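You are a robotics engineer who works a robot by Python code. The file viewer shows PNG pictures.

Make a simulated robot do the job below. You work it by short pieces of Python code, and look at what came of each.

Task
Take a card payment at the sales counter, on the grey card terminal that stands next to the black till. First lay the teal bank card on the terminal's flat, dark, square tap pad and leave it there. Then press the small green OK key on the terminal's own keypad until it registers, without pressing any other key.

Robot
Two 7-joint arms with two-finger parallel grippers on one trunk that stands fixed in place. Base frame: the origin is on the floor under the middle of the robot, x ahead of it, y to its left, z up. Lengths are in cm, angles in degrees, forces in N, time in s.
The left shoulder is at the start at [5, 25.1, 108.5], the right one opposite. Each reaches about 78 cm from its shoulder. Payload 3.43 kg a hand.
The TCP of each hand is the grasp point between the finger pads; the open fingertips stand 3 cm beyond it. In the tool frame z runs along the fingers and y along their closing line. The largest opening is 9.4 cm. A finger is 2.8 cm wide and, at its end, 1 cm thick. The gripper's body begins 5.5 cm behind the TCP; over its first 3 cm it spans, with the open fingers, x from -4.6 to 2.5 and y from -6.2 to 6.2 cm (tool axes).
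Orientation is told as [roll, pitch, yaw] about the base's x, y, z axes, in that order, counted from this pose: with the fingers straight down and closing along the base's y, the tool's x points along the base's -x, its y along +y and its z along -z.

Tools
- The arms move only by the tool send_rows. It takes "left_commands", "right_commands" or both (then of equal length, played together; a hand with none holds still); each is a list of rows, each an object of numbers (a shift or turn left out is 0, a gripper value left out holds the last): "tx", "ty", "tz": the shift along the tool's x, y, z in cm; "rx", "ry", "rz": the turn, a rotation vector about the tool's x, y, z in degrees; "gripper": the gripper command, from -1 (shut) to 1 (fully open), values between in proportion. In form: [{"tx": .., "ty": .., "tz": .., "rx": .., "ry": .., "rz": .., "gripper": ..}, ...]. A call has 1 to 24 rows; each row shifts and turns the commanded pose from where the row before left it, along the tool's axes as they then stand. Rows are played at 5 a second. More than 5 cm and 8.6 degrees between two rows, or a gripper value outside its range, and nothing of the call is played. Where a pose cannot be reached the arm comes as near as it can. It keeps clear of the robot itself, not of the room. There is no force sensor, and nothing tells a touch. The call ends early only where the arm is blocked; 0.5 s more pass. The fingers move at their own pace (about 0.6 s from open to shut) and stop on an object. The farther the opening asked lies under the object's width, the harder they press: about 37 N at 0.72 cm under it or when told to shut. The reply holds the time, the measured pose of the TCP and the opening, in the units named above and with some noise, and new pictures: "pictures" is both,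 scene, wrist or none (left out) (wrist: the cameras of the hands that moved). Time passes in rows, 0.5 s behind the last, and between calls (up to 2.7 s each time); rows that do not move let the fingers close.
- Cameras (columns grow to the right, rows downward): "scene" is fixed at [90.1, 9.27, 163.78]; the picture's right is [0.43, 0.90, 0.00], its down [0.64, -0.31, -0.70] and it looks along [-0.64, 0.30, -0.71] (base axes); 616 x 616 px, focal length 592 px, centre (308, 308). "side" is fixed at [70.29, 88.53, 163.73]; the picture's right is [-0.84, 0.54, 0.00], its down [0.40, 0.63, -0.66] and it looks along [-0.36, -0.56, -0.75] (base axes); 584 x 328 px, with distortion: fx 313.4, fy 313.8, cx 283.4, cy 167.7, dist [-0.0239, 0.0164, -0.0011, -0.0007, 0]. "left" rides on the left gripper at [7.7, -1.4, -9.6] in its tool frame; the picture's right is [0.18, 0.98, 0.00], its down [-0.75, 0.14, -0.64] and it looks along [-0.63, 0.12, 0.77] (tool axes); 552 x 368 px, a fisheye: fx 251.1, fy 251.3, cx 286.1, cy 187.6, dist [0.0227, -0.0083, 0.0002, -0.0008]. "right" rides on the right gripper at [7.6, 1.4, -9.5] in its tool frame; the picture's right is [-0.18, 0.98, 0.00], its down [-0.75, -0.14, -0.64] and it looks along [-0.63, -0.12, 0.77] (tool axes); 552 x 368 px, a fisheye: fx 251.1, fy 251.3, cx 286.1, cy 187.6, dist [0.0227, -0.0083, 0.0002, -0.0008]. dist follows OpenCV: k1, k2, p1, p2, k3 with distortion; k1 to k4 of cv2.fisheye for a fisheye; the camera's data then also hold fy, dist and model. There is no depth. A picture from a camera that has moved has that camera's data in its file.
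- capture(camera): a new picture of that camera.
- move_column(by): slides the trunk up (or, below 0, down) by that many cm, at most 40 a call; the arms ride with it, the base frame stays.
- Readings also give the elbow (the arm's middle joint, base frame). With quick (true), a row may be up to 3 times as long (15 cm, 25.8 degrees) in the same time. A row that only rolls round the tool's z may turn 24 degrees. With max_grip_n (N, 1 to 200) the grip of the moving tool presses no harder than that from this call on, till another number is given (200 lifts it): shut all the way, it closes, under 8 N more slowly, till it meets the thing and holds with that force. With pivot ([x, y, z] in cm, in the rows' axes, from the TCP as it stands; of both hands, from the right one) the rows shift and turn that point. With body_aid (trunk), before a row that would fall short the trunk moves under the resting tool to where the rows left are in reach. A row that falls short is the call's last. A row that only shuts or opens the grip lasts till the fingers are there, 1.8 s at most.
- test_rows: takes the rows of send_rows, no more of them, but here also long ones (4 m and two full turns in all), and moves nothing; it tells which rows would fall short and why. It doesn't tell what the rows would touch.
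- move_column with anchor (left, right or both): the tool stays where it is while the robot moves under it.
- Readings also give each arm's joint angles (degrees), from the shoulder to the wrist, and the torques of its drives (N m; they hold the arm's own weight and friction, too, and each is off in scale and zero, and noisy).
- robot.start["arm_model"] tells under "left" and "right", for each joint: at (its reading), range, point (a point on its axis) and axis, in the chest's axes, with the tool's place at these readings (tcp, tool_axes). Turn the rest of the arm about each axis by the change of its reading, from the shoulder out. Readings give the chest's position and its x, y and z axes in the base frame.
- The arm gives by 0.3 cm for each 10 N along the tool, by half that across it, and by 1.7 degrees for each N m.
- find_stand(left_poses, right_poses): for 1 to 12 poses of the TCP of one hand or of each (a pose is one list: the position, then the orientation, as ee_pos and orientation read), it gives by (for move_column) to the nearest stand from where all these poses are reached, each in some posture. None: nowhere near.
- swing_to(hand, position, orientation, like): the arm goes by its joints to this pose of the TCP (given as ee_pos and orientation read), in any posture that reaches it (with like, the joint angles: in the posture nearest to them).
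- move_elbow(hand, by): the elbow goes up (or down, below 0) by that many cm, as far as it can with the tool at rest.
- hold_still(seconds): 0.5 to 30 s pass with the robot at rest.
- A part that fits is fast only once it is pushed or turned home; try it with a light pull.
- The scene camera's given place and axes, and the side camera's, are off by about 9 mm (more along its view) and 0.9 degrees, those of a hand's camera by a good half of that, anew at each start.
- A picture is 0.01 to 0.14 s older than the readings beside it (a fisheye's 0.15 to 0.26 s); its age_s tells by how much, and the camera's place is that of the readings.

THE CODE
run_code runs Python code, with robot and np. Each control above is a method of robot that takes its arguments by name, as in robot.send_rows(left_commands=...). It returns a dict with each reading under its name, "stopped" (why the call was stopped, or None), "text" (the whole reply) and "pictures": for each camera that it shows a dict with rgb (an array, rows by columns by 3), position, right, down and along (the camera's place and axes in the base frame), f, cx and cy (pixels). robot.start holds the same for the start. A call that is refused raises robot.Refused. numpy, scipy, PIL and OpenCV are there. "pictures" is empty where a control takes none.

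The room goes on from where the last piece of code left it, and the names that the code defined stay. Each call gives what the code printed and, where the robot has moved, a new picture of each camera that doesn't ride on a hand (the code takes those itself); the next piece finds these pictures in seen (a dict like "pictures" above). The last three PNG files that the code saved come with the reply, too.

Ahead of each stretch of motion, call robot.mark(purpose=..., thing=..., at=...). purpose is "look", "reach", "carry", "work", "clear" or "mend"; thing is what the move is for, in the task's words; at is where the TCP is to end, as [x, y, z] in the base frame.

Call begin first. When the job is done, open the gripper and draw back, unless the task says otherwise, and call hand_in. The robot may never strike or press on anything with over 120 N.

Request:
begin()

```text
The code runs in /workdir/runs/start0.
time: 0.0
left_ee_pos: [26.65, 30.36, 125.39]
left_orientation: [0.0, 0.0, 0.1]
left_gripper_width: 9.39
left_joint angles: [1.2, 135.1, 43.5, 96.0, -33.3, 115.2, -141.9]
left_joint torques: [4.46, 4.73, 3.27, -3.63, 0.0, 0.0, -0.01]
left_elbow: [5.81, 45.06, 130.21]
right_ee_pos: [33.86, 5.02, 118.69]
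right_orientation: [-0.1, 0.0, 0.1]
right_gripper_width: 9.4
right_joint angles: [122.0, -5.4, -70.0, 67.6, -64.1, 115.2, -95.3]
right_joint torques: [11.16, 4.08, 4.81, -2.43, 0.15, -0.18, 0.01]
right_elbow: [29.67, -20.27, 124.86]
trunk travel left (down, up): [-30.0, 13.2]
chest position: [-0.01, -0.0, 108.43]
chest axes: [[1.0, 0.0, 0.0], [0.0, 1.0, 0.0], [0.0, 0.0, 1.0]]
at 0 s; pictures: scene, side
```

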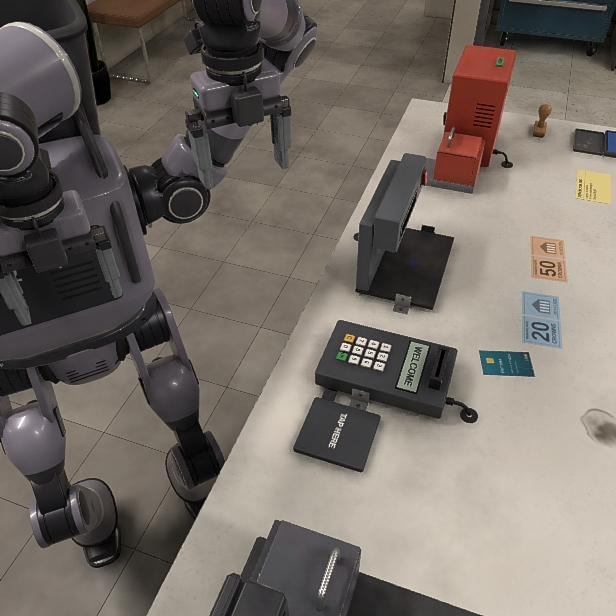

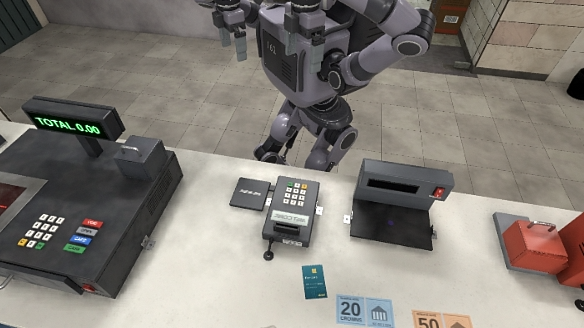

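```python
from PIL import Image
import cv2, json
print(robot.start.keys())
for k,v in robot.start.items():
    if k not in ('pictures',): print(k, v)
for c,p in robot.start['pictures'].items():
    print(c, {k:v for k,v in p.items() if k!='rgb'}, p['rgb'].shape)
def crop(p, box, s, name):
    im=Image.fromarray(p['rgb'] if isinstance(p,dict) else p).crop(box); im=im.resize((im.width*s, im.height*s), Image.BICUBIC); im.save(name)
P0=robot.start['pictures']
crop(P0['scene'],(280,280,580,490),4,'a.png')
crop(P0['side'],(210,160,410,328),5,'b.png')
```

```text
dict_keys(['stopped', 'text', 'time', 'left_ee_pos', 'left_orientation', 'left_gripper_width', 'left_joint angles', 'left_joint torques', 'left_elbow', 'right_ee_pos', 'right_orientation', 'right_gripper_width', 'right_joint angles', 'right_joint torques', 'right_elbow', 'trunk travel left (down, up)', 'chest position', 'chest axes', 'pictures', 'arm_model'])
stopped None
text time: 0.0
left_ee_pos: [26.65, 30.36, 125.39]
left_orientation: [0.0, 0.0, 0.1]
left_gripper_width: 9.39
left_joint angles: [1.2, 135.1, 43.5, 96.0, -33.3, 115.2, -141.9]
left_joint torques: [4.46, 4.73, 3.27, -3.63, 0.0, 0.0, -0.01]
left_elbow: [5.81, 45.06, 130.21]
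right_ee_pos: [33.86, 5.02, 118.69]
right_orientation: [-0.1, 0.0, 0.1]
right_gripper_width: 9.4
right_joint angles: [122.0, -5.4, -70.0, 67.6, -64.1, 115.2, -95.3]
right_joint torques: [11.16, 4.08, 4.81, -2.43, 0.15, -0.18, 0.01]
right_elbow: [29.67, -20.27, 124.86]
trunk travel left (down, up): [-30.0, 13.2]
chest position: [-0.01, -0.0, 108.43]
chest axes: [[1.0, 0.0, 0.0], [0.0, 1.0, 0.0], [0.0, 0.0, 1.0]]
time 0.0
left_ee_pos [26.65, 30.36, 125.39]
left_orientation [0.0, 0.0, 0.1]
left_gripper_width 9.39
left_joint angles [1.2, 135.1, 43.5, 96.0, -33.3, 115.2, -141.9]
left_joint torques [4.46, 4.73, 3.27, -3.63, 0.0, 0.0, -0.01]
left_elbow [5.81, 45.06, 130.21]
right_ee_pos [33.86, 5.02, 118.69]
right_orientation [-0.1, 0.0, 0.1]
right_gripper_width 9.4
right_joint angles [122.0, -5.4, -70.0, 67.6, -64.1, 115.2, -95.3]
right_joint torques [11.16, 4.08, 4.81, -2.43, 0.15, -0.18, 0.01]
right_elbow [29.67, -20.27, 124.86]
trunk travel left (down, up) [-30.0, 13.2]
chest position [-0.01, -0.0, 108.43]
chest axes [[1.0, 0.0, 0.0], [0.0, 1.0, 0.0], [0.0, 0.0, 1.0]]
arm_model {'left': {'at': [1.24, 135.13, 43.53, 95.95, -33.26, 115.16, -141.87], 'range': [[-66.0, 170.0], [-23.0, 147.0], [-147.0, 147.0], [2.0, 144.0], [-164.0, 164.0], [-115.0, 115.0], [-172.0, 172.0]], 'point': [[5.0, 18.67, 0.0], [5.0, 25.11, 0.0], [4.86, 31.41, 6.33], [5.97, 45.13, 22.09], [12.65, 41.29, 27.52], [26.6, 30.34, 35.85], [26.6, 30.34, 30.35]], 'axis': [[0.0, -1.0, 0.0], [0.9998, 0.0, 0.0216], [0.0153, -0.7055, -0.7086], [0.6996, 0.5138, -0.4965], [-0.7121, 0.5587, -0.4252], [0.6173, 0.7867, -0.0001], [0.0, 0.0001, 1.0]], 'slides': [False, False, False, False, False, False, False], 'tcp': [26.6, 30.34, 16.85], 'tool_axes': [[-1.0, -0.0001, 0.0], [-0.0001, 1.0, -0.0001], [0.0, -0.0001, -1.0]]},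 'right': {'at': [121.97, -5.45, -69.99, 67.62, -64.1, 115.16, -95.27], 'range': [[-66.0, 170.0], [-23.0, 147.0], [-147.0, 147.0], [2.0, 144.0], [-164.0, 164.0], [-115.0, 115.0], [-172.0, 172.0]], 'point': [[5.0, -18.67, 0.0], [5.0, -25.11, 0.0], [12.54, -24.27, 4.71], [29.62, -20.42, 16.17], [32.15, -12.65, 20.88], [33.79, 5.0, 29.21], [33.79, 5.0, 23.71]], 'axis': [[0.0, -1.0, 0.0], [0.5295, 0.0, -0.8483], [0.8445, 0.0949, 0.5271], [-0.47, -0.3406, 0.8143], [0.084, 0.9011, 0.4254], [-0.9957, 0.0926, 0.0005], [-0.0005, 0.0003, -1.0]], 'slides': [False, False, False, False, False, False, False], 'tcp': [33.79, 5.0, 10.21], 'tool_axes': [[-1.0, 0.0008, 0.0005], [0.0008, 1.0, 0.0003], [-0.0005, 0.0003, -1.0]]}}
scene {'position': array([ 90.1 ,   9.27, 163.78]), 'right': array([0.4293, 0.9031, 0.    ]), 'down': array([ 0.6419, -0.3052, -0.7034]), 'along': array([-0.6353,  0.302 , -0.7108]), 'f': 591.9, 'cx': 308.0, 'cy': 308.0, 'age_s': 0.115} (616, 616, 3)
right {'position': array([ 26.21,   6.37, 128.17]), 'right': array([ 0.1846,  0.9828, -0.0015]), 'down': array([ 0.7538, -0.1406,  0.6419]), 'along': array([ 0.6307, -0.1196, -0.7668]), 'f': 251.1, 'cx': 286.1, 'cy': 187.6, 'fy': 251.3, 'dist': array([ 0.0227, -0.0083,  0.0002, -0.0008]), 'model': 'fisheye', 'age_s': 0.203} (368, 552, 3)
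left {'position': array([ 18.89,  28.97, 135.03]), 'right': array([-1.851e-01,  9.827e-01, -8.000e-04]), 'down': array([0.7542, 0.1426, 0.6411]), 'along': array([ 0.6301,  0.1181, -0.7675]), 'f': 251.1, 'cx': 286.1, 'cy': 187.6, 'fy': 251.3, 'dist': array([ 0.0227, -0.0083,  0.0002, -0.0008]), 'model': 'fisheye', 'age_s': 0.243} (368, 552, 3)
side {'position': array([ 70.29,  88.53, 163.73]), 'right': array([-0.8439,  0.5365,  0.    ]), 'down': array([ 0.4021,  0.6325, -0.662 ]), 'along': array([-0.3551, -0.5587, -0.7495]), 'f': 313.4, 'cx': 283.4, 'cy': 167.7, 'fy': 313.8, 'dist': array([-0.0239,  0.0164, -0.0011, -0.0007,  0.    ]), 'model': 'radial', 'age_s': 0.097} (328, 584, 3)
at 0 s; pictures: a.png, b.png
```

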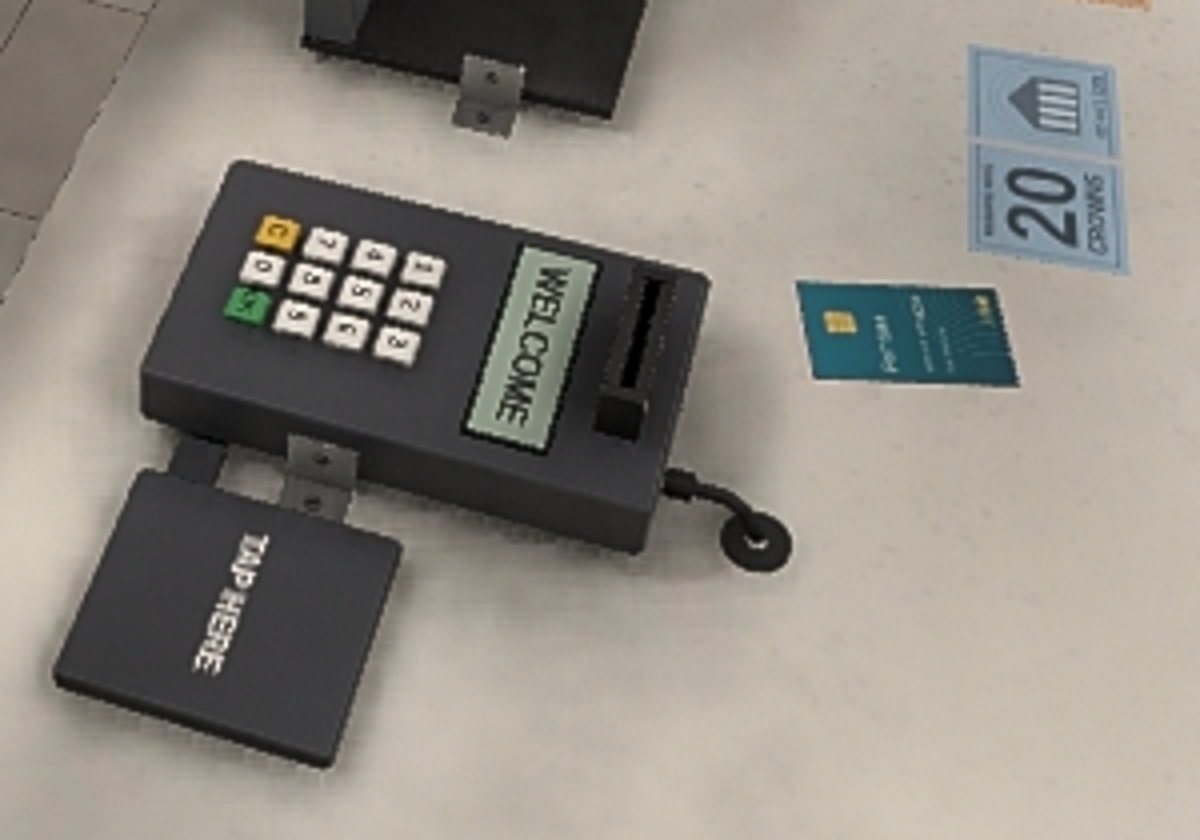

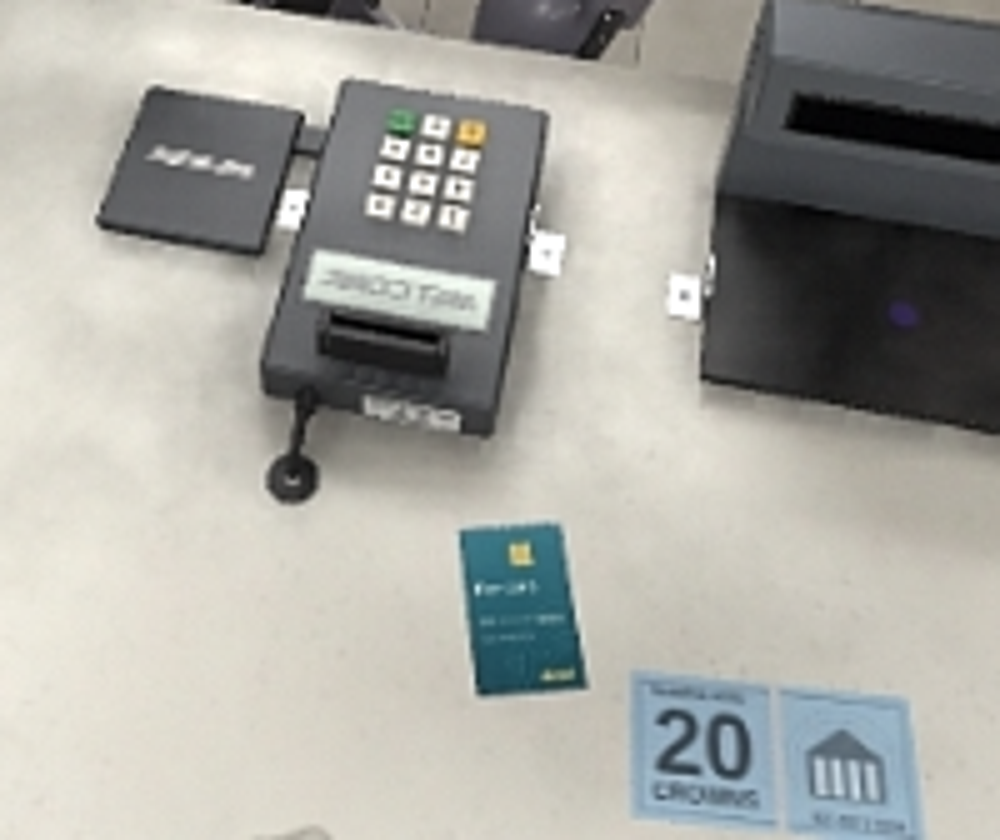

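```python
from scipy.spatial.transform import Rotation as Rot
from scipy.optimize import least_squares
np.set_printoptions(precision=2, suppress=True, linewidth=160)
def camR(p): return np.array([p['right'],p['down'],p['along']],float)
def ray_c(p,uv):
    uv=np.array(uv,float).reshape(-1,1,2)
    K=np.array([[p['f'],0,p['cx']],[0,p.get('fy',p['f']),p['cy']],[0,0,1]])
    m=p.get('model')
    if m=='fisheye':
        x=(uv[:,0,0]-p['cx'])/p['f']; y=(uv[:,0,1]-p['cy'])/p['fy']; td=np.hypot(x,y); k=p['dist']; th=td.copy()
        for _ in range(15): th=td/(1+k[0]*th**2+k[1]*th**4+k[2]*th**6+k[3]*th**8)
        s=np.sin(th)/np.maximum(td,1e-9)
        return np.stack([x*s,y*s,np.cos(th)],1)
    n=cv2.undistortPoints(uv,K,np.array(p['dist']) if m=='radial' else None).reshape(-1,2)
    d=np.c_[n,np.ones(len(n))]; return d/np.linalg.norm(d,axis=1)[:,None]
def ray(p,uv): return ray_c(p,uv)@camR(p)
def proj(p,X):
    X=np.array(X,float).reshape(-1,3); c=(X-np.array(p['position']))@camR(p).T
    m=p.get('model'); fy=p.get('fy',p['f'])
    if m=='fisheye':
        r=np.hypot(c[:,0],c[:,1]); th=np.arctan2(r,c[:,2]); k=p['dist']; td=th*(1+k[0]*th**2+k[1]*th**4+k[2]*th**6+k[3]*th**8)
        x=c[:,0]*td/np.maximum(r,1e-9); y=c[:,1]*td/np.maximum(r,1e-9)
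    else:
        x=c[:,0]/c[:,2]; y=c[:,1]/c[:,2]
        if m=='radial':
            k=p['dist']; r2=x*x+y*y; g=1+k[0]*r2+k[1]*r2**2+k[4]*r2**3
            x,y=x*g+2*k[2]*x*y+k[3]*(r2+2*x*x), y*g+k[2]*(r2+2*y*y)+2*k[3]*x*y
    return np.stack([p['f']*x+p['cx'],fy*y+p['cy']],1)
def onz(p,uv,z):
    d=ray(p,uv); o=np.array(p['position']); return o+d*((z-o[2])/d[:,2])[:,None]
def tri(obs):
    A=np.zeros((3,3)); b=np.zeros(3)
    for p,uv in obs:
        d=ray(p,uv)[0]; M=np.eye(3)-np.outer(d,d); A+=M; b+=M@np.array(p['position'])
    X=np.linalg.solve(A,b); return X,[np.round(proj(p,X)[0]-np.array(uv),1) for p,uv in obs]
sa=lambda x,y:(280+x/4-.5,280+y/4-.5)
sb=lambda x,y:(210+x/5-.5,160+y/5-.5)
pts={'cardA':(sa(797,282),sb(561,522)),'cardB':(sa(813,379),sb(459,528)),'cardC':(sa(1021,387),sb(476,696)),'cardD':(sa(997,289),sb(588,688)),
'ok':(sa(246,304),sb(401,122)),'C':(sa(278,232),sb(472,132)),'k1':(sa(424,268),sb(454,216)),'k3':(sa(397,344),sb(380,205)),
'pad1':(sa(138,468),sb(305,110)),'pad2':(sa(404,541),sb(264,246)),'pad3':(sa(331,759),sb(97,218)),'pad4':(sa(53,673),sb(150,87)),
'note1':(sa(968,250),sb(632,670)),'grommet':(sa(757,543),sb(293,479))}
for k,(a,b) in pts.items(): print(k,*tri([(P0['scene'],a),(P0['side'],b)]))
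crop(P0['left'],(0,0,552,368),2,'a.png');crop(P0['right'],(0,0,552,368),2,'b.png')
```

```text
cardA [42.93 64.27 86.41] [array([0.7, 0.9]), array([ 0.4, -0.6])]
cardB [47.54 61.67 86.38] [array([0.9, 1.1]), array([ 0.5, -0.7])]
cardC [51.64 69.14 86.42] [array([1.2, 1.3]), array([ 0.7, -0.9])]
cardD [46.93 71.77 86.41] [array([0.8, 0.9]), array([ 0.5, -0.7])]
ok [37.27 40.43 90.84] [array([1.1, 1.7]), array([ 0.6, -0.9])]
C [34.29 43.41 90.88] [array([0.7, 1. ]), array([ 0.4, -0.5])]
k1 [38.6  47.82 90.91] [array([0.7, 1.1]), array([ 0.4, -0.6])]
k3 [41.61 44.86 90.85] [array([1.1, 1.5]), array([ 0.6, -0.8])]
pad1 [40.32 34.15 87.36] [array([1. , 1.5]), array([ 0.5, -0.7])]
pad2 [47.77 41.81 87.56] [array([0.5, 0.7]), array([ 0.3, -0.4])]
pad3 [54.93 34.76 87.62] [array([1.4, 2. ]), array([ 0.8, -0.9])]
pad4 [47.55 27.3  87.51] [array([1.7, 2.5]), array([ 0.8, -1.1])]
note1 [44.55 72.22 86.28] [array([0.7, 0.8]), array([ 0.5, -0.6])]
grommet [53.32 54.68 86.43] [array([1.4, 1.7]), array([ 0.8, -1. ])]
at 0 s; pictures: a.png, b.png
```

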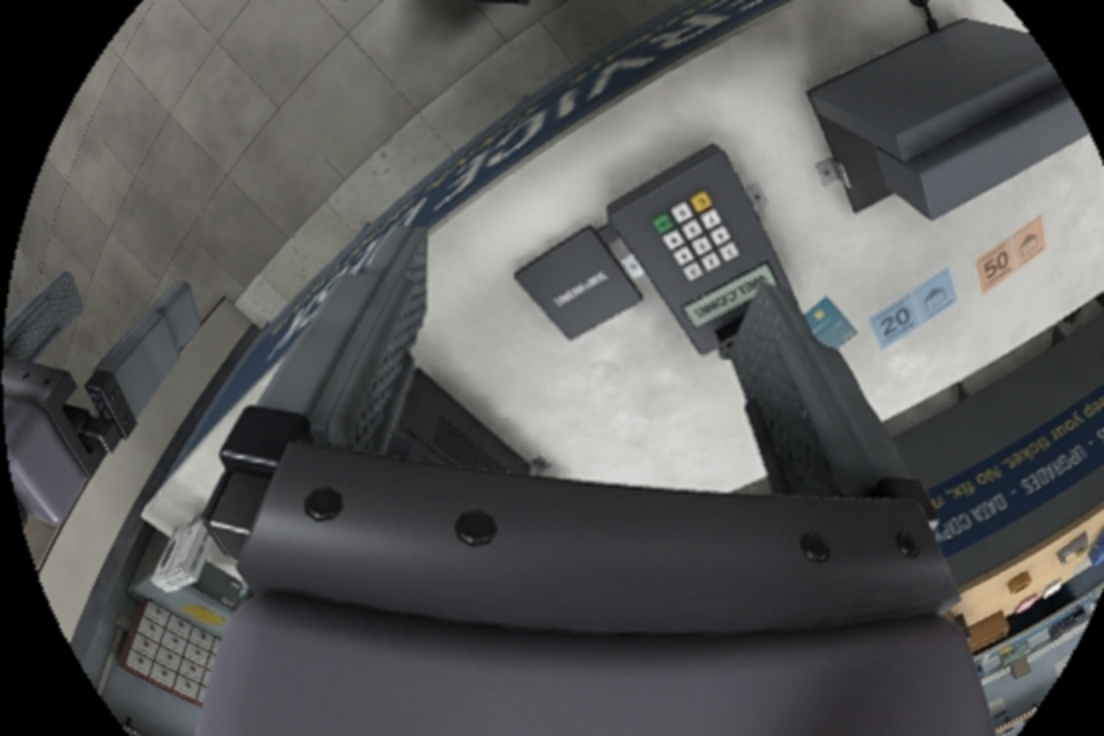

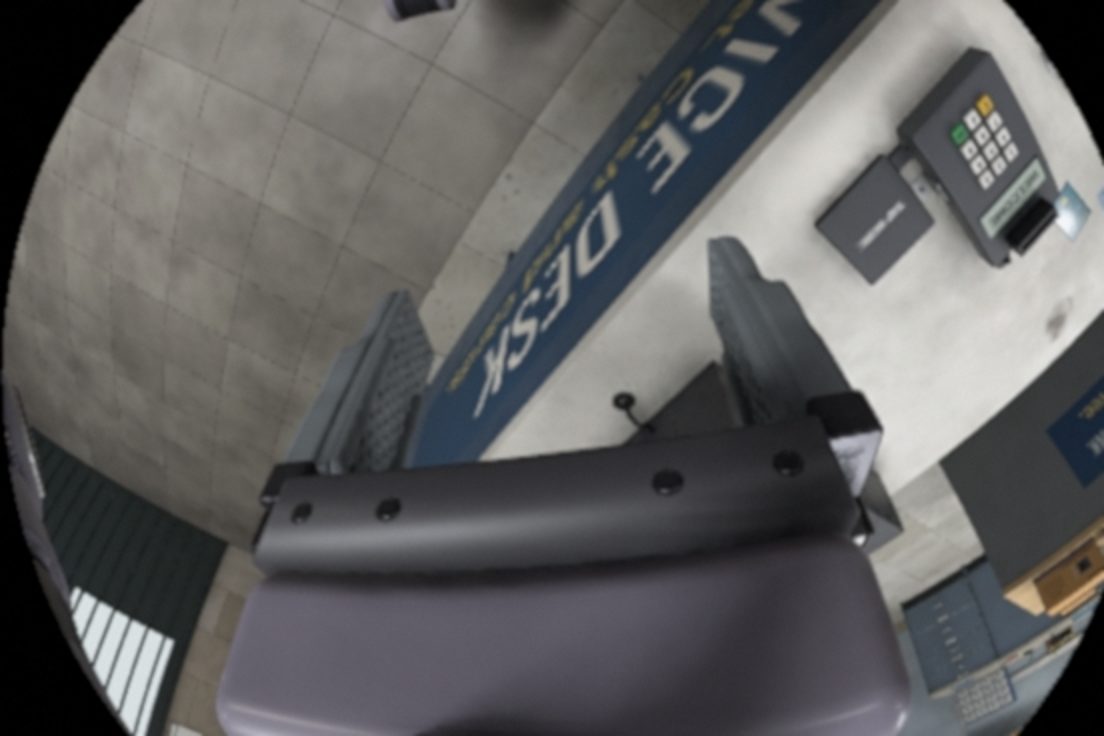

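```python
def cap(c,n=1):
    ps=[robot.capture(camera=c)['pictures'][c] for _ in range(n)]
    p=dict(ps[-1]); p['rgb']=np.mean([q['rgb'].astype(float) for q in ps],0).round().astype(np.uint8)
    for k in ('position','right','down','along'): p[k]=np.mean([q[k] for q in ps],0)
    return p
S0=cap('scene',4); D0=cap('side',4); L0=cap('left',4); R0=cap('right',4)
crop(S0,(170,70,310,200),7,'a.png'); crop(D0,(200,0,350,80),7,'b.png'); crop(S0,(0,220,140,340),7,'c.png')
R_base=np.array([[-1,0,0],[0,1,0],[0,0,-1.]])
def Rof(o): return Rot.from_euler('xyz',o,degrees=True).as_matrix()@R_base
def oof(R): return Rot.from_matrix(R@R_base.T).as_euler('xyz',degrees=True)
for tilt in (0,-5,-10,-15,-20):
  for back in (0,1.5):
    R=Rof([0,tilt,61.2]); tip=np.array([47.26,66.7,86.4])-back*np.array([np.cos(np.radians(61.2)),np.sin(np.radians(61.2)),0]); tcp=tip-3*R[:,2]
    w=tcp-19*R[:,2]
    r=robot.find_stand(left_poses=[list(tcp)+[0,tilt,61.2]])
    print(tilt,back,R[:,2],tcp,np.linalg.norm(w-np.array([5,25.11,108.43])).round(1),r['text'])
```

```text
0 0 [ 0.  0. -1.] [47.26 66.7  89.4 ] 59.3 by: None
0 1.5 [ 0.  0. -1.] [46.54 65.39 89.4 ] 57.9 by: None
-5 0 [ 0.04  0.08 -1.  ] [47.13 66.47 89.39] 57.5 by: None
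-5 1.5 [ 0.04  0.08 -1.  ] [46.41 65.16 89.39] 56.0 by: None
-10 0 [ 0.08  0.15 -0.98] [47.01 66.24 89.35] 55.6 by: 0.0
-10 1.5 [ 0.08  0.15 -0.98] [46.29 64.93 89.35] 54.2 by: 0.0
-15 0 [ 0.12  0.23 -0.97] [46.89 66.02 89.3 ] 53.9 by: 0.0
-15 1.5 [ 0.12  0.23 -0.97] [46.16 64.71 89.3 ] 52.4 by: 0.0
-20 0 [ 0.16  0.3  -0.94] [46.77 65.8  89.22] 52.1 by: 0.0
-20 1.5 [ 0.16  0.3  -0.94] [46.04 64.49 89.22] 50.7 by: 0.0
at 0 s; pictures: scene, side, a.png, b.png, c.png
```

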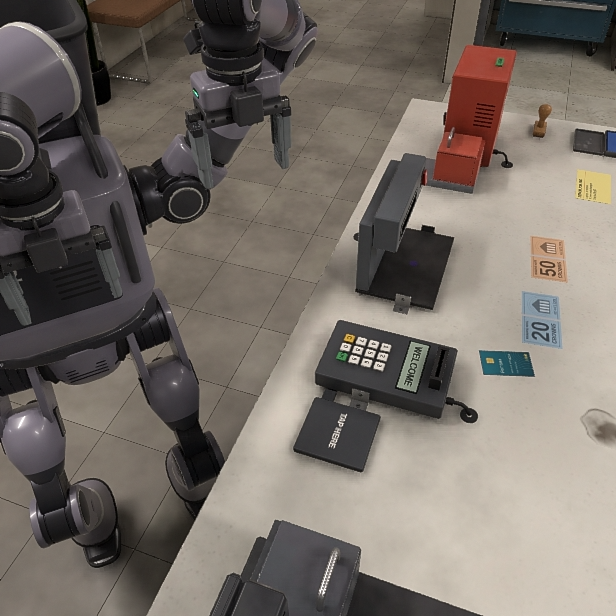

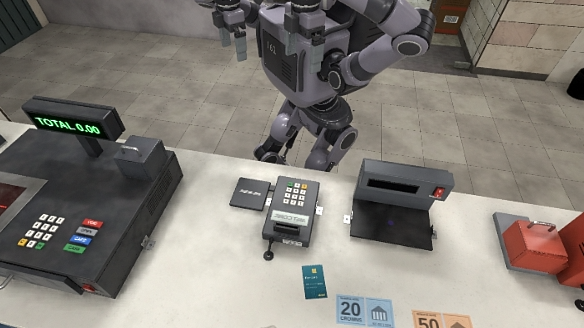

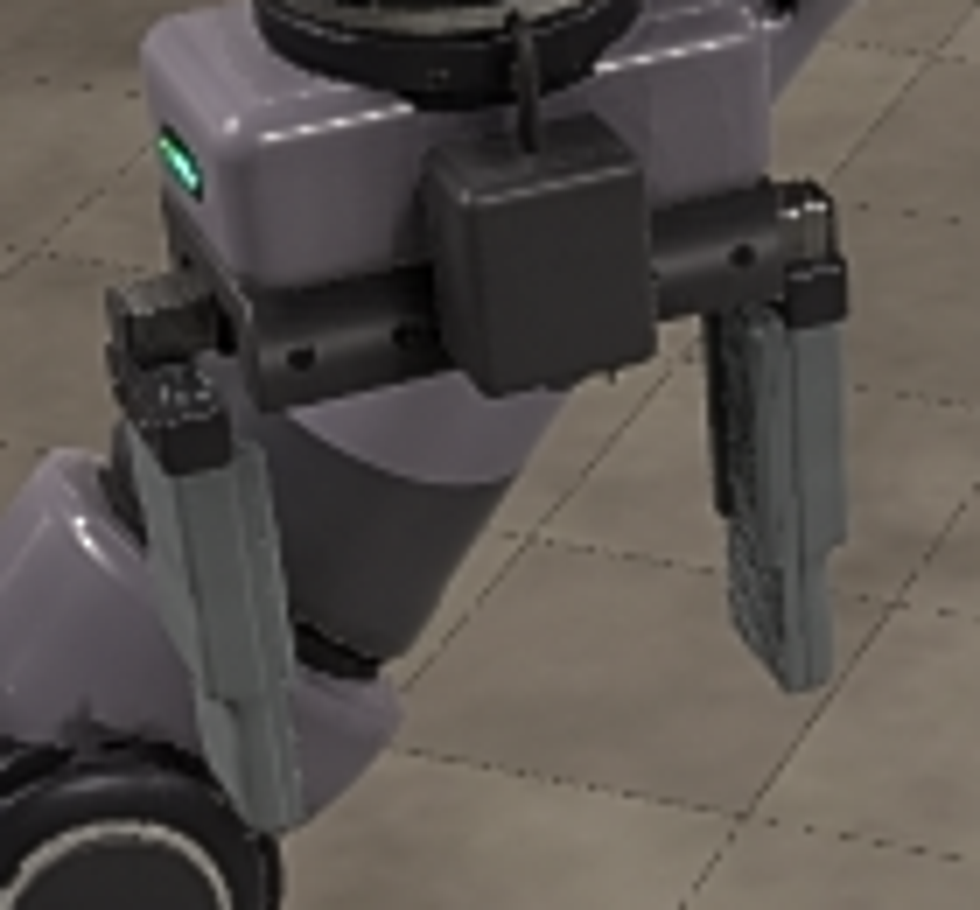

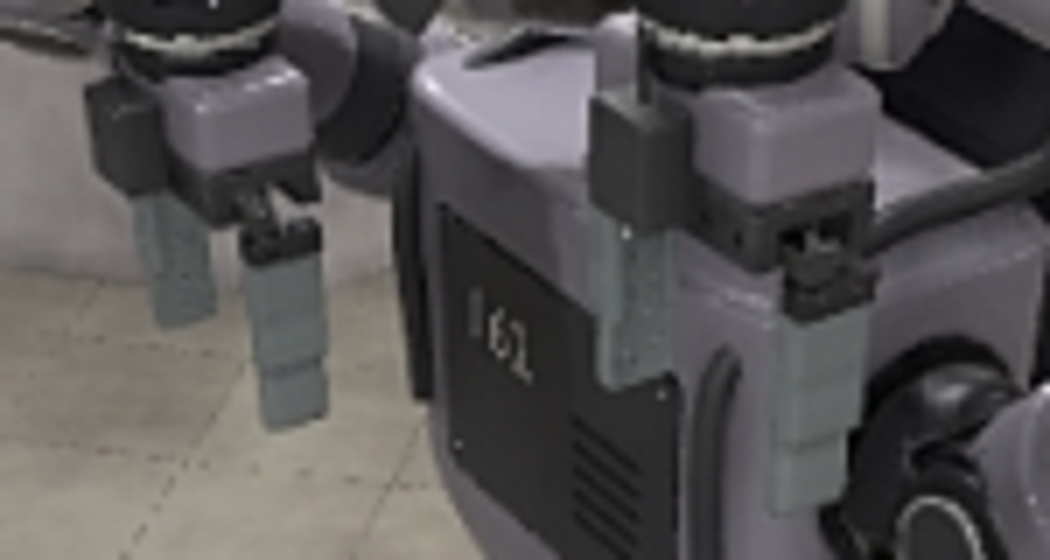

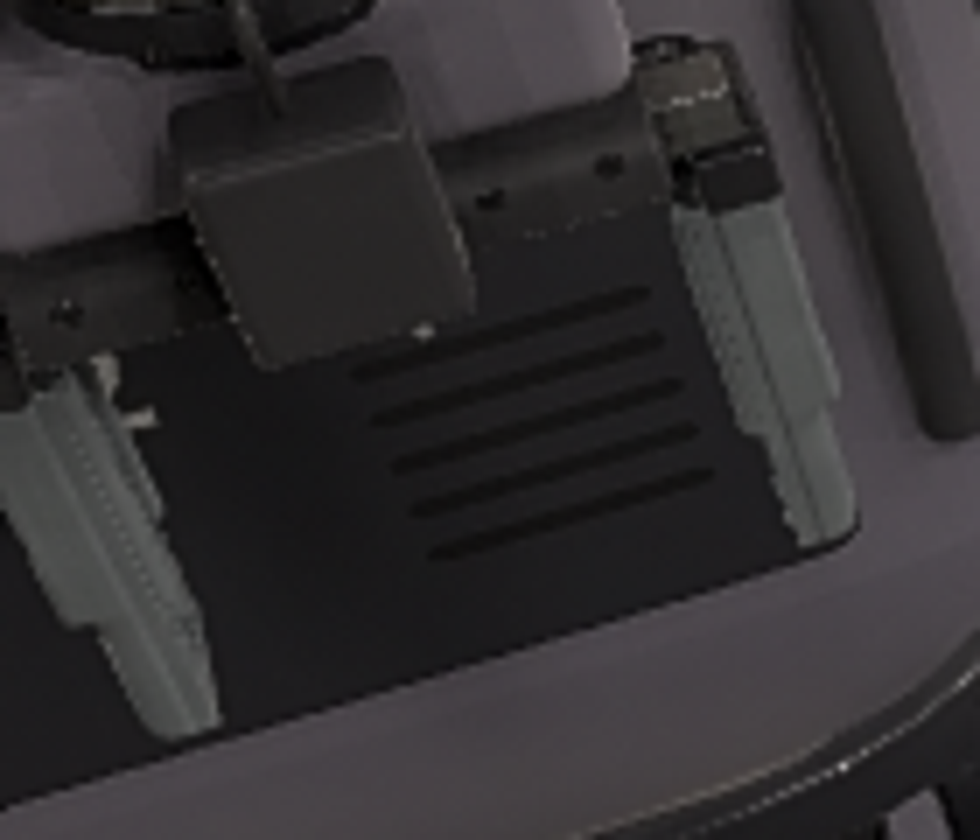

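```python
from scipy.spatial.transform import Slerp
from scipy.interpolate import CubicSpline, PchipInterpolator
state={'p':np.array(robot.start['left_ee_pos'],float),'R':Rof(robot.start['left_orientation']),'g':1.0}
def gcmd(w): return float(np.clip(w/9.4*2-1,-1,1))
def rows_from(poses,p0=None,R0=None):
    p=state['p'] if p0 is None else p0; R=state['R'] if R0 is None else R0; rows=[]
    for (q,Q,g) in poses:
        t=R.T@(q-p); rv=Rot.from_matrix(R.T@Q).as_rotvec(degrees=True)
        r=dict(tx=t[0],ty=t[1],tz=t[2],rx=rv[0],ry=rv[1],rz=rv[2]); r={k:float(v) for k,v in r.items()}
        if g is not None: r['gripper']=float(g)
        rows.append(r); p,R=q,Q
    return rows
def path(way,n,R1=None,g1=None,ease=True,rspan=(0,1),gspan=(0,1),p0=None,R0=None):
    # Bezier through control points `way` (last = goal), eased in time
    p0=state['p'] if p0 is None else p0; R0=state['R'] if R0 is None else R0
    C=np.array([p0]+[np.array(w,float) for w in way]); 
    def bez(u):
        B=C.copy()
        while len(B)>1: B=B[:-1]*(1-u)+B[1:]*u
        return B[0]
    U=np.linspace(0,1,400); Pp=np.array([bez(u) for u in U]); s=np.r_[0,np.cumsum(np.linalg.norm(np.diff(Pp,axis=0),axis=1))]
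    s=s/s[-1] if s[-1]>1e-9 else U
    R1=R0 if R1 is None else R1; sl=Slerp([0,1],Rot.from_matrix([R0,R1])); out=[]
    for i in range(1,n+1):
        t=i/n; e=(0.75*(t*t*(3-2*t))+0.25*t) if ease else t
        q=bez(np.interp(e,s,U)); er=np.clip((e-rspan[0])/(rspan[1]-rspan[0]),0,1)
        g=None if g1 is None else state['g']+(g1-state['g'])*np.clip((e-gspan[0])/(gspan[1]-gspan[0]),0,1)
        out.append((q,sl(er).as_matrix(),g))
    return out
log=[]
def play(poses,**kw):
    r=robot.send_rows(left_commands=rows_from(poses),**kw)
    state['p'],state['R']=poses[-1][0],poses[-1][1]
    if poses[-1][2] is not None: state['g']=poses[-1][2]
    log.append(r); show(r); return r
def show(r):
    print('t',r['time'],'stopped',r['stopped'],'| pos',r['left_ee_pos'],'cmd',state['p'],'| ori',r['left_orientation'],'cmd',oof(state['R']),'| w',r['left_gripper_width'])
    print('   q',r['left_joint angles'],'tau',r['left_joint torques'],'elbow',r['left_elbow'],'chest',r['chest position'])
ax=np.array([np.cos(np.radians(61.5)),np.sin(np.radians(61.5)),0]); cc=np.array([47.26,66.7,86.4])
for tilt in (0,-3,-5,-7,-9):
  for back in (0,1,2):
    R=Rof([0,tilt,61.5]); tcp=cc-back*ax-3*R[:,2]
    pre=tcp+np.array([0,0,8])-1.5*ax
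    ps=path([pre+np.array([-5,-8,12]),pre],16,R1=R); ps+=path([tcp],4,p0=pre,R0=R)
    print(tilt,back,robot.test_rows(left_commands=rows_from(ps))['text'].replace('\n',' | ')[:330])
# lamp next to the terminal
crop(S0,(340,140,480,320),6,'a.png'); crop(D0,(335,145,465,260),7,'b.png')
```

```text
0 0 left hand would fall short: row 18, 19, 20 (row 18: joint 1 at its end (1 is at the shoulder); short by 1.8 cm and 0.0 degrees; no clear posture reaches the last pose from here; it does with the tool turned by [13.0, -7.0, 0.0] degrees about the base axes; with body_aid the robot looks for a place from which the rows are in reac
0 1 left hand would fall short: row 19, 20 (row 19: joint 1 at its end (1 is at the shoulder); short by 1.1 cm and 0.0 degrees; another posture of the arm reaches the last pose; with body_aid the robot looks for a place from which the rows are in reach)
0 2 every row is in reach
-3 0 left hand would fall short: row 19, 20 (row 19: joint 1 at its end (1 is at the shoulder); short by 0.8 cm and 0.0 degrees; another posture of the arm reaches the last pose; with body_aid the robot looks for a place from which the rows are in reach)
-3 1 every row is in reach
-3 2 every row is in reach
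-5 0 left hand would fall short: row 20 (row 20: joint 1 at its end (1 is at the shoulder); short by 0.4 cm and 0.0 degrees; another posture of the arm reaches the last pose; with body_aid the robot looks for a place from which the rows are in reach)
-5 1 every row is in reach
-5 2 every row is in reach
-7 0 every row is in reach
-7 1 every row is in reach
-7 2 every row is in reach
-9 0 every row is in reach
-9 1 every row is in reach
-9 2 every row is in reach
at 0 s; pictures: scene, side, a.png, b.png
```

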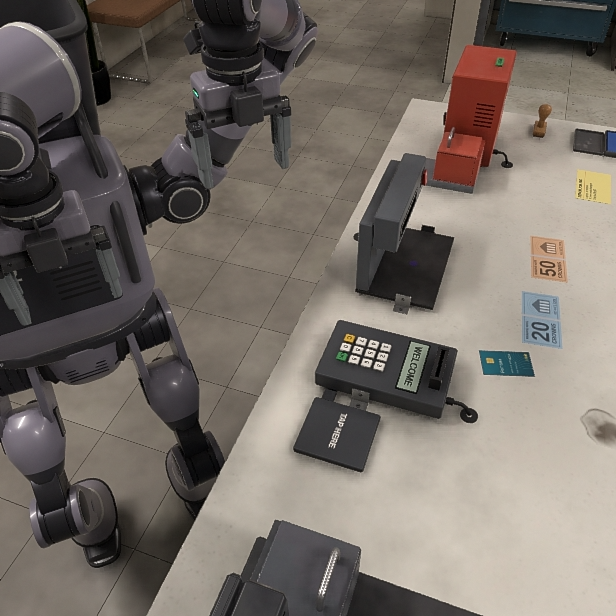

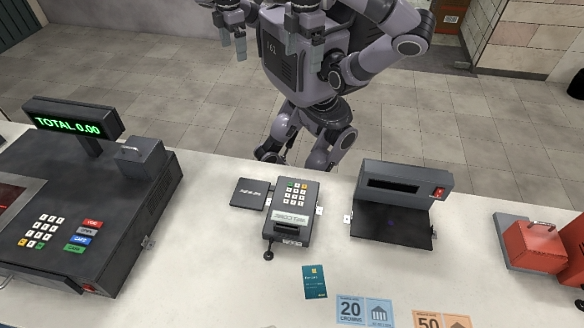

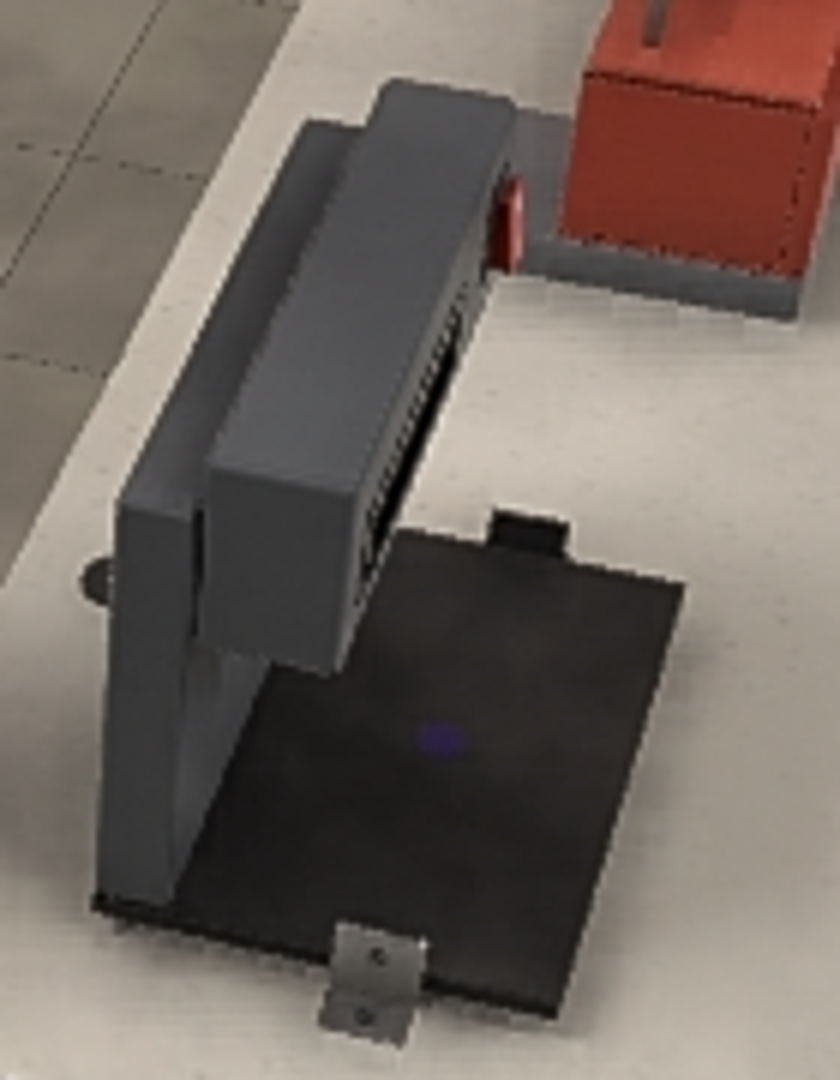

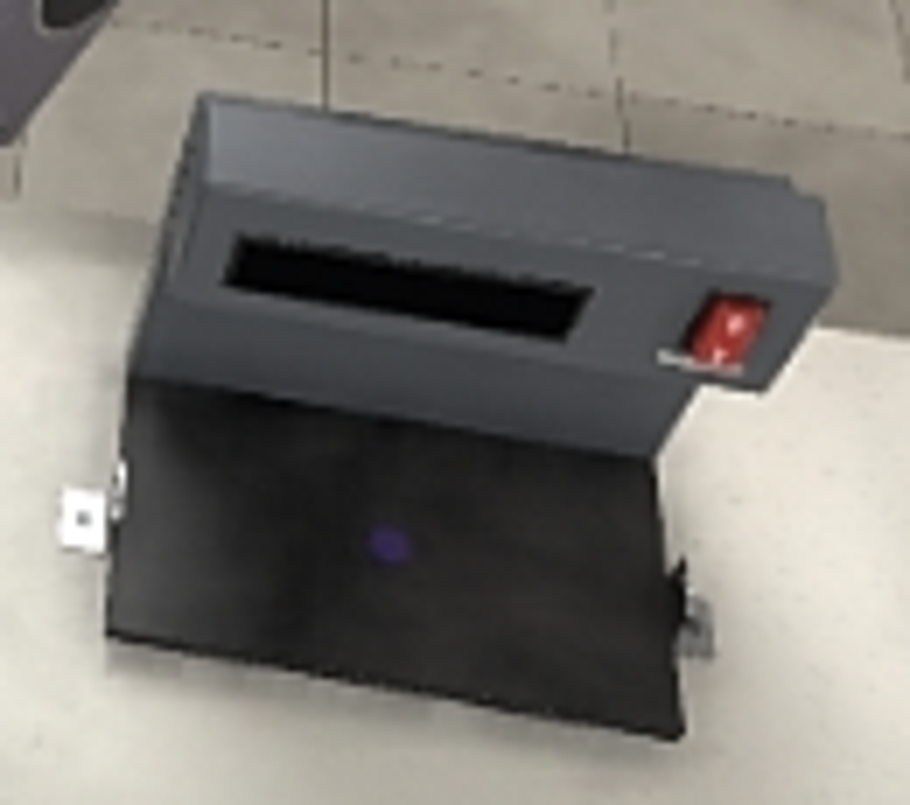

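```python
la=lambda x,y:(340+x/6-.5,140+y/6-.5); lb=lambda x,y:(335+x/7-.5,145+y/7-.5)
lamp={}
for k,(a,b) in {'topfrontR':(la(357,493),lb(205,184)),'topbackR':(la(210,462),lb(203,93)),'topfrontL':(la(514,100),lb(836,278)),'topbackL':(la(387,79),lb(822,200)),'baseFR':(la(558,1008),lb(107,630))}.items():
    lamp[k],e=tri([(S0,a),(D0,b)]); print(k,lamp[k],e)
AM=robot.start['arm_model']['left']
def fk(q,chest=np.array([0,0,108.43])):
    T=np.eye(4); pts=[]
    for i in range(7):
        a=np.array(AM['axis'][i]); a/=np.linalg.norm(a); p=np.array(AM['point'][i])
        pts.append((T@np.r_[p,1])[:3]+chest)
        M=np.eye(4); M[:3,:3]=Rot.from_rotvec(a*np.radians(q[i]-AM['at'][i])).as_matrix(); M[:3,3]=p-M[:3,:3]@p; T=T@M
    return (T@np.r_[AM['tcp'],1])[:3]+chest, T[:3,:3]@np.array(AM['tool_axes']).T, np.array(pts)
lo,hi=np.array(AM['range']).T
def ik(p,R,q0,w=0.02):
    def f(q):
        a,B,_=fk(q); return np.r_[(a-p),Rot.from_matrix(B@R.T).as_rotvec(degrees=True)*0.5,w*(q-q0)*0.1]
    s=least_squares(f,np.clip(q0,lo+1e-3,hi-1e-3),bounds=(lo,hi)); return s.x,np.linalg.norm(s.fun[:6])
R=Rof([0,-5,61.5]); tcp=cc-1*ax-3*R[:,2]; pre=tcp+np.array([0,0,8])-1.5*ax
ps=path([pre+np.array([-5,-8,12]),pre],16,R1=R); ps+=path([tcp],4,p0=pre,R0=R)
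q=np.array(AM['at'])
for p,Q,g in ps:
    q,e=ik(p,Q,q); a,B,J=fk(q); print(p,q.round(0),round(e,2),'elbow',J[3],'wrist',J[5])
```

```text
topfrontR [ 26.01  56.24 104.9 ] [array([0.2, 0.3]), array([ 0.1, -0.2])]
topbackR [ 23.38  53.09 105.23] [array([0.1, 0.1]), array([ 0. , -0.1])]
topfrontL [ 10.78  71.26 105.  ] [array([-0.1, -0.2]), array([-0.1,  0.2])]
topbackL [  7.8   68.57 104.72] [array([0.1, 0.3]), array([ 0.1, -0.2])]
baseFR [31.8  62.02 87.63] [array([0.5, 0.7]), array([ 0.3, -0.5])]
[ 27.14  31.25 124.84] [   1.  134.   42.   96.  -35.  115. -142.] 0.0 elbow [  6.07  45.52 130.16] wrist [ 27.11  31.23 143.84]
[ 27.95  32.72 123.92] [   1.  132.   41.   96.  -38.  114. -141.] 0.0 elbow [  6.19  46.21 129.48] wrist [ 27.86  32.65 142.92]
[ 29.03  34.66 122.68] [   1.  130.   38.   96.  -41.  114. -141.] 0.0 elbow [  6.37  47.05 128.59] wrist [ 28.86  34.54 141.68]
[ 30.32  36.99 121.17] [  -0.  128.   36.   96.  -45.  113. -141.] 0.0 elbow [  6.62  47.96 127.53] wrist [ 30.07  36.81 140.16]
[ 31.79  39.63 119.4 ] [  -1.  125.   33.   95.  -50.  111. -140.] 0.0 elbow [  6.96  48.84 126.39] wrist [ 31.45  39.36 138.4 ]
[ 33.38  42.49 117.44] [  -2.  123.   30.   93.  -55.  110. -140.] 0.0 elbow [  7.39  49.61 125.27] wrist [ 32.95  42.11 136.43]
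[ 35.05  45.47 115.3 ] [  -4.  121.   27.   91.  -59.  107. -140.] 0.0 elbow [  7.97  50.23 124.24] wrist [ 34.53  44.97 134.28]
[ 36.74  48.48 113.03] [  -7.  119.   24.   87.  -63.  104. -140.] 0.0 elbow [  8.73  50.65 123.38] wrist [ 36.15  47.86 132.01]
[ 38.42  51.44 110.68] [ -11.  119.   23.   83.  -65.  100. -140.] 0.0 elbow [  9.74  50.87 122.69] wrist [ 37.76  50.68 129.66]
[ 40.02  54.25 108.3 ] [ -17.  118.   22.   77.  -67.   96. -140.] 0.0 elbow [ 11.01  50.92 122.13] wrist [ 39.31  53.36 127.26]
[ 41.52  56.85 105.93] [ -23.  119.   22.   71.  -66.   92. -141.] 0.0 elbow [ 12.53  50.81 121.57] wrist [ 40.77  55.83 124.89]
[ 42.85  59.14 103.65] [ -30.  120.   22.   65.  -65.   89. -141.] 0.0 elbow [ 14.23  50.57 120.93] wrist [ 42.08  57.99 122.6 ]
[ 43.99  61.07 101.55] [ -37.  121.   23.   59.  -63.   85. -141.] 0.0 elbow [ 15.96  50.25 120.15] wrist [ 43.21  59.81 120.49]
[44.9  62.58 99.72] [ -43.  122.   24.   53.  -61.   83. -142.] 0.0 elbow [ 17.56  49.91 119.25] wrist [ 44.11  61.23 118.66]
[45.56 63.65 98.29] [ -48.  123.   25.   48.  -59.   82. -142.] 0.0 elbow [ 18.84  49.58 118.39] wrist [ 44.77  62.24 117.22]
[45.94 64.27 97.39] [ -52.  124.   26.   45.  -57.   81. -143.] 0.0 elbow [ 19.65  49.36 117.77] wrist [ 45.15  62.82 116.32]
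[46.07 64.51 95.95] [ -54.  124.   27.   45.  -57.   79. -143.] 0.0 elbow [ 19.93  49.42 117.14] wrist [ 45.28  63.05 114.88]
[46.3  64.93 93.39] [ -58.  123.   28.   43.  -55.   76. -144.] 0.0 elbow [ 20.54  49.44 115.93] wrist [ 45.51  63.48 112.32]
[46.53 65.35 90.83] [ -64.  124.   29.   41.  -54.   74. -145.] 0.0 elbow [ 21.28  49.34 114.58] wrist [ 45.74  63.9  109.75]
[46.66 65.59 89.39] [ -66.  125.   26.   39.  -49.   72. -147.] 0.0 elbow [ 21.93  49.02 114.01] wrist [ 45.87  64.13 108.32]
at 0 s; pictures: none, as the robot has not moved
```

```python
R=Rof([0,-5.5,61.5]); tcp=cc-1*ax-3*R[:,2]; pre=tcp+np.array([0,0,8])-1.0*ax
ps=path([pre+np.array([-5,-8,12]),pre],17,R1=R,g1=gcmd(7.6),rspan=(0,0.97))
rows=rows_from(ps)
print(max(np.linalg.norm([r['tx'],r['ty'],r['tz']]) for r in rows),max(np.linalg.norm([r['rx'],r['ry'],r['rz']]) for r in rows))
print(robot.test_rows(left_commands=rows)['text'])
robot.mark(purpose='reach',thing='teal bank card',at=[float(v) for v in tcp])
r1=play(ps)
L1=cap('left',4); S1=cap('scene',3); D1=cap('side',3)
crop(L1,(0,0,552,368),2,'a.png')
```

```text
3.9350195806948545 5.13342290495969
every row is in reach
t 4.7 stopped None | pos [46.09, 64.66, 97.23] cmd [46.17 64.69 97.39] | ori [-0.1, -5.5, 61.6] cmd [ 0.  -5.5 61.5] | w 7.61
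   q [-51.3, 125.6, 21.3, 43.7, -52.8, 79.0, -144.3] tau [11.4, 6.76, 3.34, -3.32, -0.06, -0.08, 0.02] elbow [20.03, 48.91, 118.15] chest [-0.01, -0.0, 108.41]
at 5 s; pictures: scene, side, a.png
```

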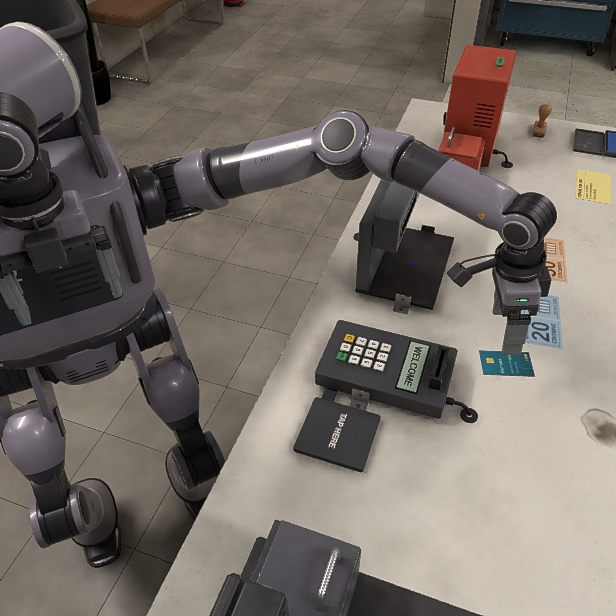

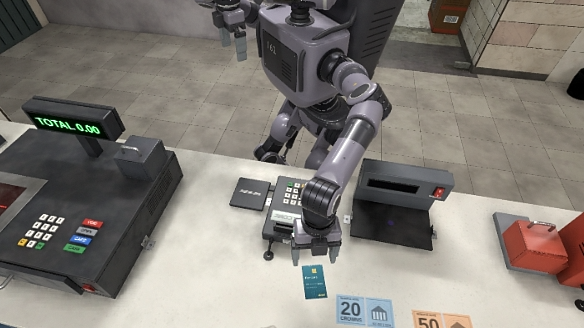

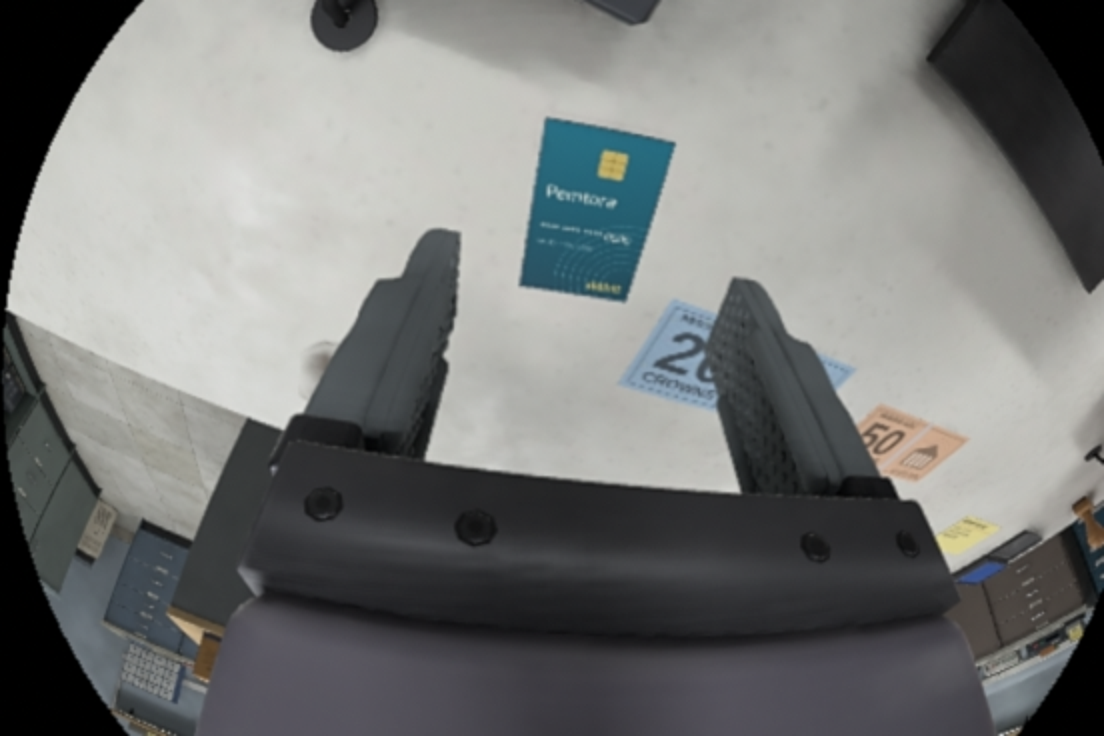

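```python
def fitquad(p,mask_fn,guess,half=2.5):
    # subpixel edges along great circles; returns corners in pixels
    img=mask_fn(p['rgb'].astype(float)); from scipy.ndimage import map_coordinates
    g=np.array(guess,float)
    for it in range(3):
        rs=ray(p,g); N=[]
        for i in range(4):
            a,b=rs[i],rs[(i+1)%4]; ts=np.linspace(.12,.88,30); D=a[None]*(1-ts[:,None])+b[None]*ts[:,None]
            uv=proj(p,np.array(p['position'])+D*50); tg=np.gradient(uv,axis=0); n=np.c_[tg[:,1],-tg[:,0]]; n/=np.linalg.norm(n,axis=1)[:,None]
            s=np.linspace(-half,half,41); E=[]
            for u,m in zip(uv,n):
                v=map_coordinates(img,[u[1]+s*m[1],u[0]+s*m[0]],order=1); a0,a1=v[:4].mean(),v[-4:].mean()
                if abs(a1-a0)<12: continue
                f=np.clip((v-a0)/(a1-a0),0,1); E.append(u+m*(half-f.mean()*2*half))
            Rr=ray(p,np.array(E))
            for _ in range(2):
                nn=np.linalg.svd(Rr)[2][-1]; d=np.abs(Rr@nn); Rr=Rr[d<=max(np.percentile(d,80),1e-6)]
            N.append(nn)
        new=[]
        for i in range(4):
            d=np.cross(N[i-1],N[i]); d*=np.sign(d@rs[i]); new.append(proj(p,np.array(p['position'])+50*d/np.linalg.norm(d))[0])
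        g=np.array(new)
    return g
red=lambda im:im[...,0]
cL1=fitquad(L1,red,np.array([(676,143),(546,118),(520,286),(627,301)])/2-.5)
cS=fitquad(S0,red,[sa(797,282),sa(813,379),sa(1021,387),sa(997,289)])
cD=fitquad(D0,red,[sb(561,522),sb(459,528),sb(476,696),sb(588,688)])
print(cL1,cS,cD)
for z in (86.0,86.4,86.8):
    X=onz(L1,cL1,z); print(z,X.mean(0),[np.linalg.norm(X[i]-X[(i+1)%4]).round(2) for i in range(4)],np.degrees(np.arctan2(*((X[2]+X[3]-X[0]-X[1])[[1,0]]))))
for i in range(4): print(tri([(S0,cS[i]),(D0,cD[i])]), tri([(S0,cS[i]),(D0,cD[i]),(L1,cL1[i])]))
def tips(r,w=None):
    p=np.array(r['left_ee_pos']); R=Rof(r['left_orientation']); w=r['left_gripper_width'] if w is None else w
    return np.array([p+R@np.array([x,s*(w/2+t),3]) for s in(-1,1) for x,t in((1.4,0),(1.4,1),(-1.4,1),(-1.4,0))])
def overlay(p,box,s,name,sets):
    im=Image.fromarray(p['rgb']).crop(box); im=np.array(im.resize((im.width*s,im.height*s),Image.BICUBIC))
    for uv,col in sets:
        for u in uv: cv2.circle(im,(int(round((u[0]+.5-box[0])*s)),int(round((u[1]+.5-box[1])*s))),3,col,-1)
    Image.fromarray(im).save(name)
overlay(L1,(180,40,420,200),5,'a.png',[(cL1,(255,0,0)),(proj(L1,tips(r1)),(255,255,0))])
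overlay(S1,(470,280,570,390),9,'b.png',[(cS,(255,0,0)),(proj(S1,tips(r1)),(255,255,0))])
overlay(D1,(275,225,365,310),10,'c.png',[(cD,(255,0,0)),(proj(D1,tips(r1)),(255,255,0))])
```

```text
[[337.65  70.99]
 [272.44  58.24]
 [259.3  142.41]
 [312.3  150.77]] [[478.53 350.08]
 [483.07 374.11]
 [534.23 376.14]
 [528.38 351.87]] [[321.45 264.04]
 [301.03 265.62]
 [304.92 298.74]
 [327.02 297.54]]
86.0 [46.07 66.68 86.  ] [np.float64(5.41), np.float64(8.52), np.float64(5.34), np.float64(8.54)] 61.61867911810013
86.4 [46.01 66.48 86.4 ] [np.float64(5.3), np.float64(8.35), np.float64(5.24), np.float64(8.37)] 61.618679118100054
86.8 [45.96 66.28 86.8 ] [np.float64(5.19), np.float64(8.18), np.float64(5.13), np.float64(8.2)] 61.618679118100054
(array([42.95, 64.25, 86.38]), [array([0.8, 1.1]), array([ 0.5, -0.7])]) (array([42.34, 64.3 , 85.85]), [array([-1.7,  0.5]), array([ 2.3, -0.8]), array([-8.1,  2.5])])
(array([47.61, 61.73, 86.39]), [array([1.2, 1.4]), array([ 0.7, -0.9])]) (array([47.07, 61.79, 85.71]), [array([-1.4,  1.4]), array([ 2.4, -0.7]), array([-6.6,  2.8])])
(array([51.56, 69.15, 86.33]), [array([1.3, 1.4]), array([ 0.8, -1. ])]) (array([51.09, 69.33, 85.67]), [array([-0.7,  1.4]), array([ 2.6, -0.5]), array([-5. ,  1.1])])
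(array([46.91, 71.8 , 86.28]), [array([1. , 1.1]), array([ 0.6, -0.8])]) (array([46.37, 71.96, 85.65]), [array([-1.3,  1. ]), array([ 2.5, -0.6]), array([-5.6,  1.4])])
at 5 s; pictures: a.png, b.png, c.png
```

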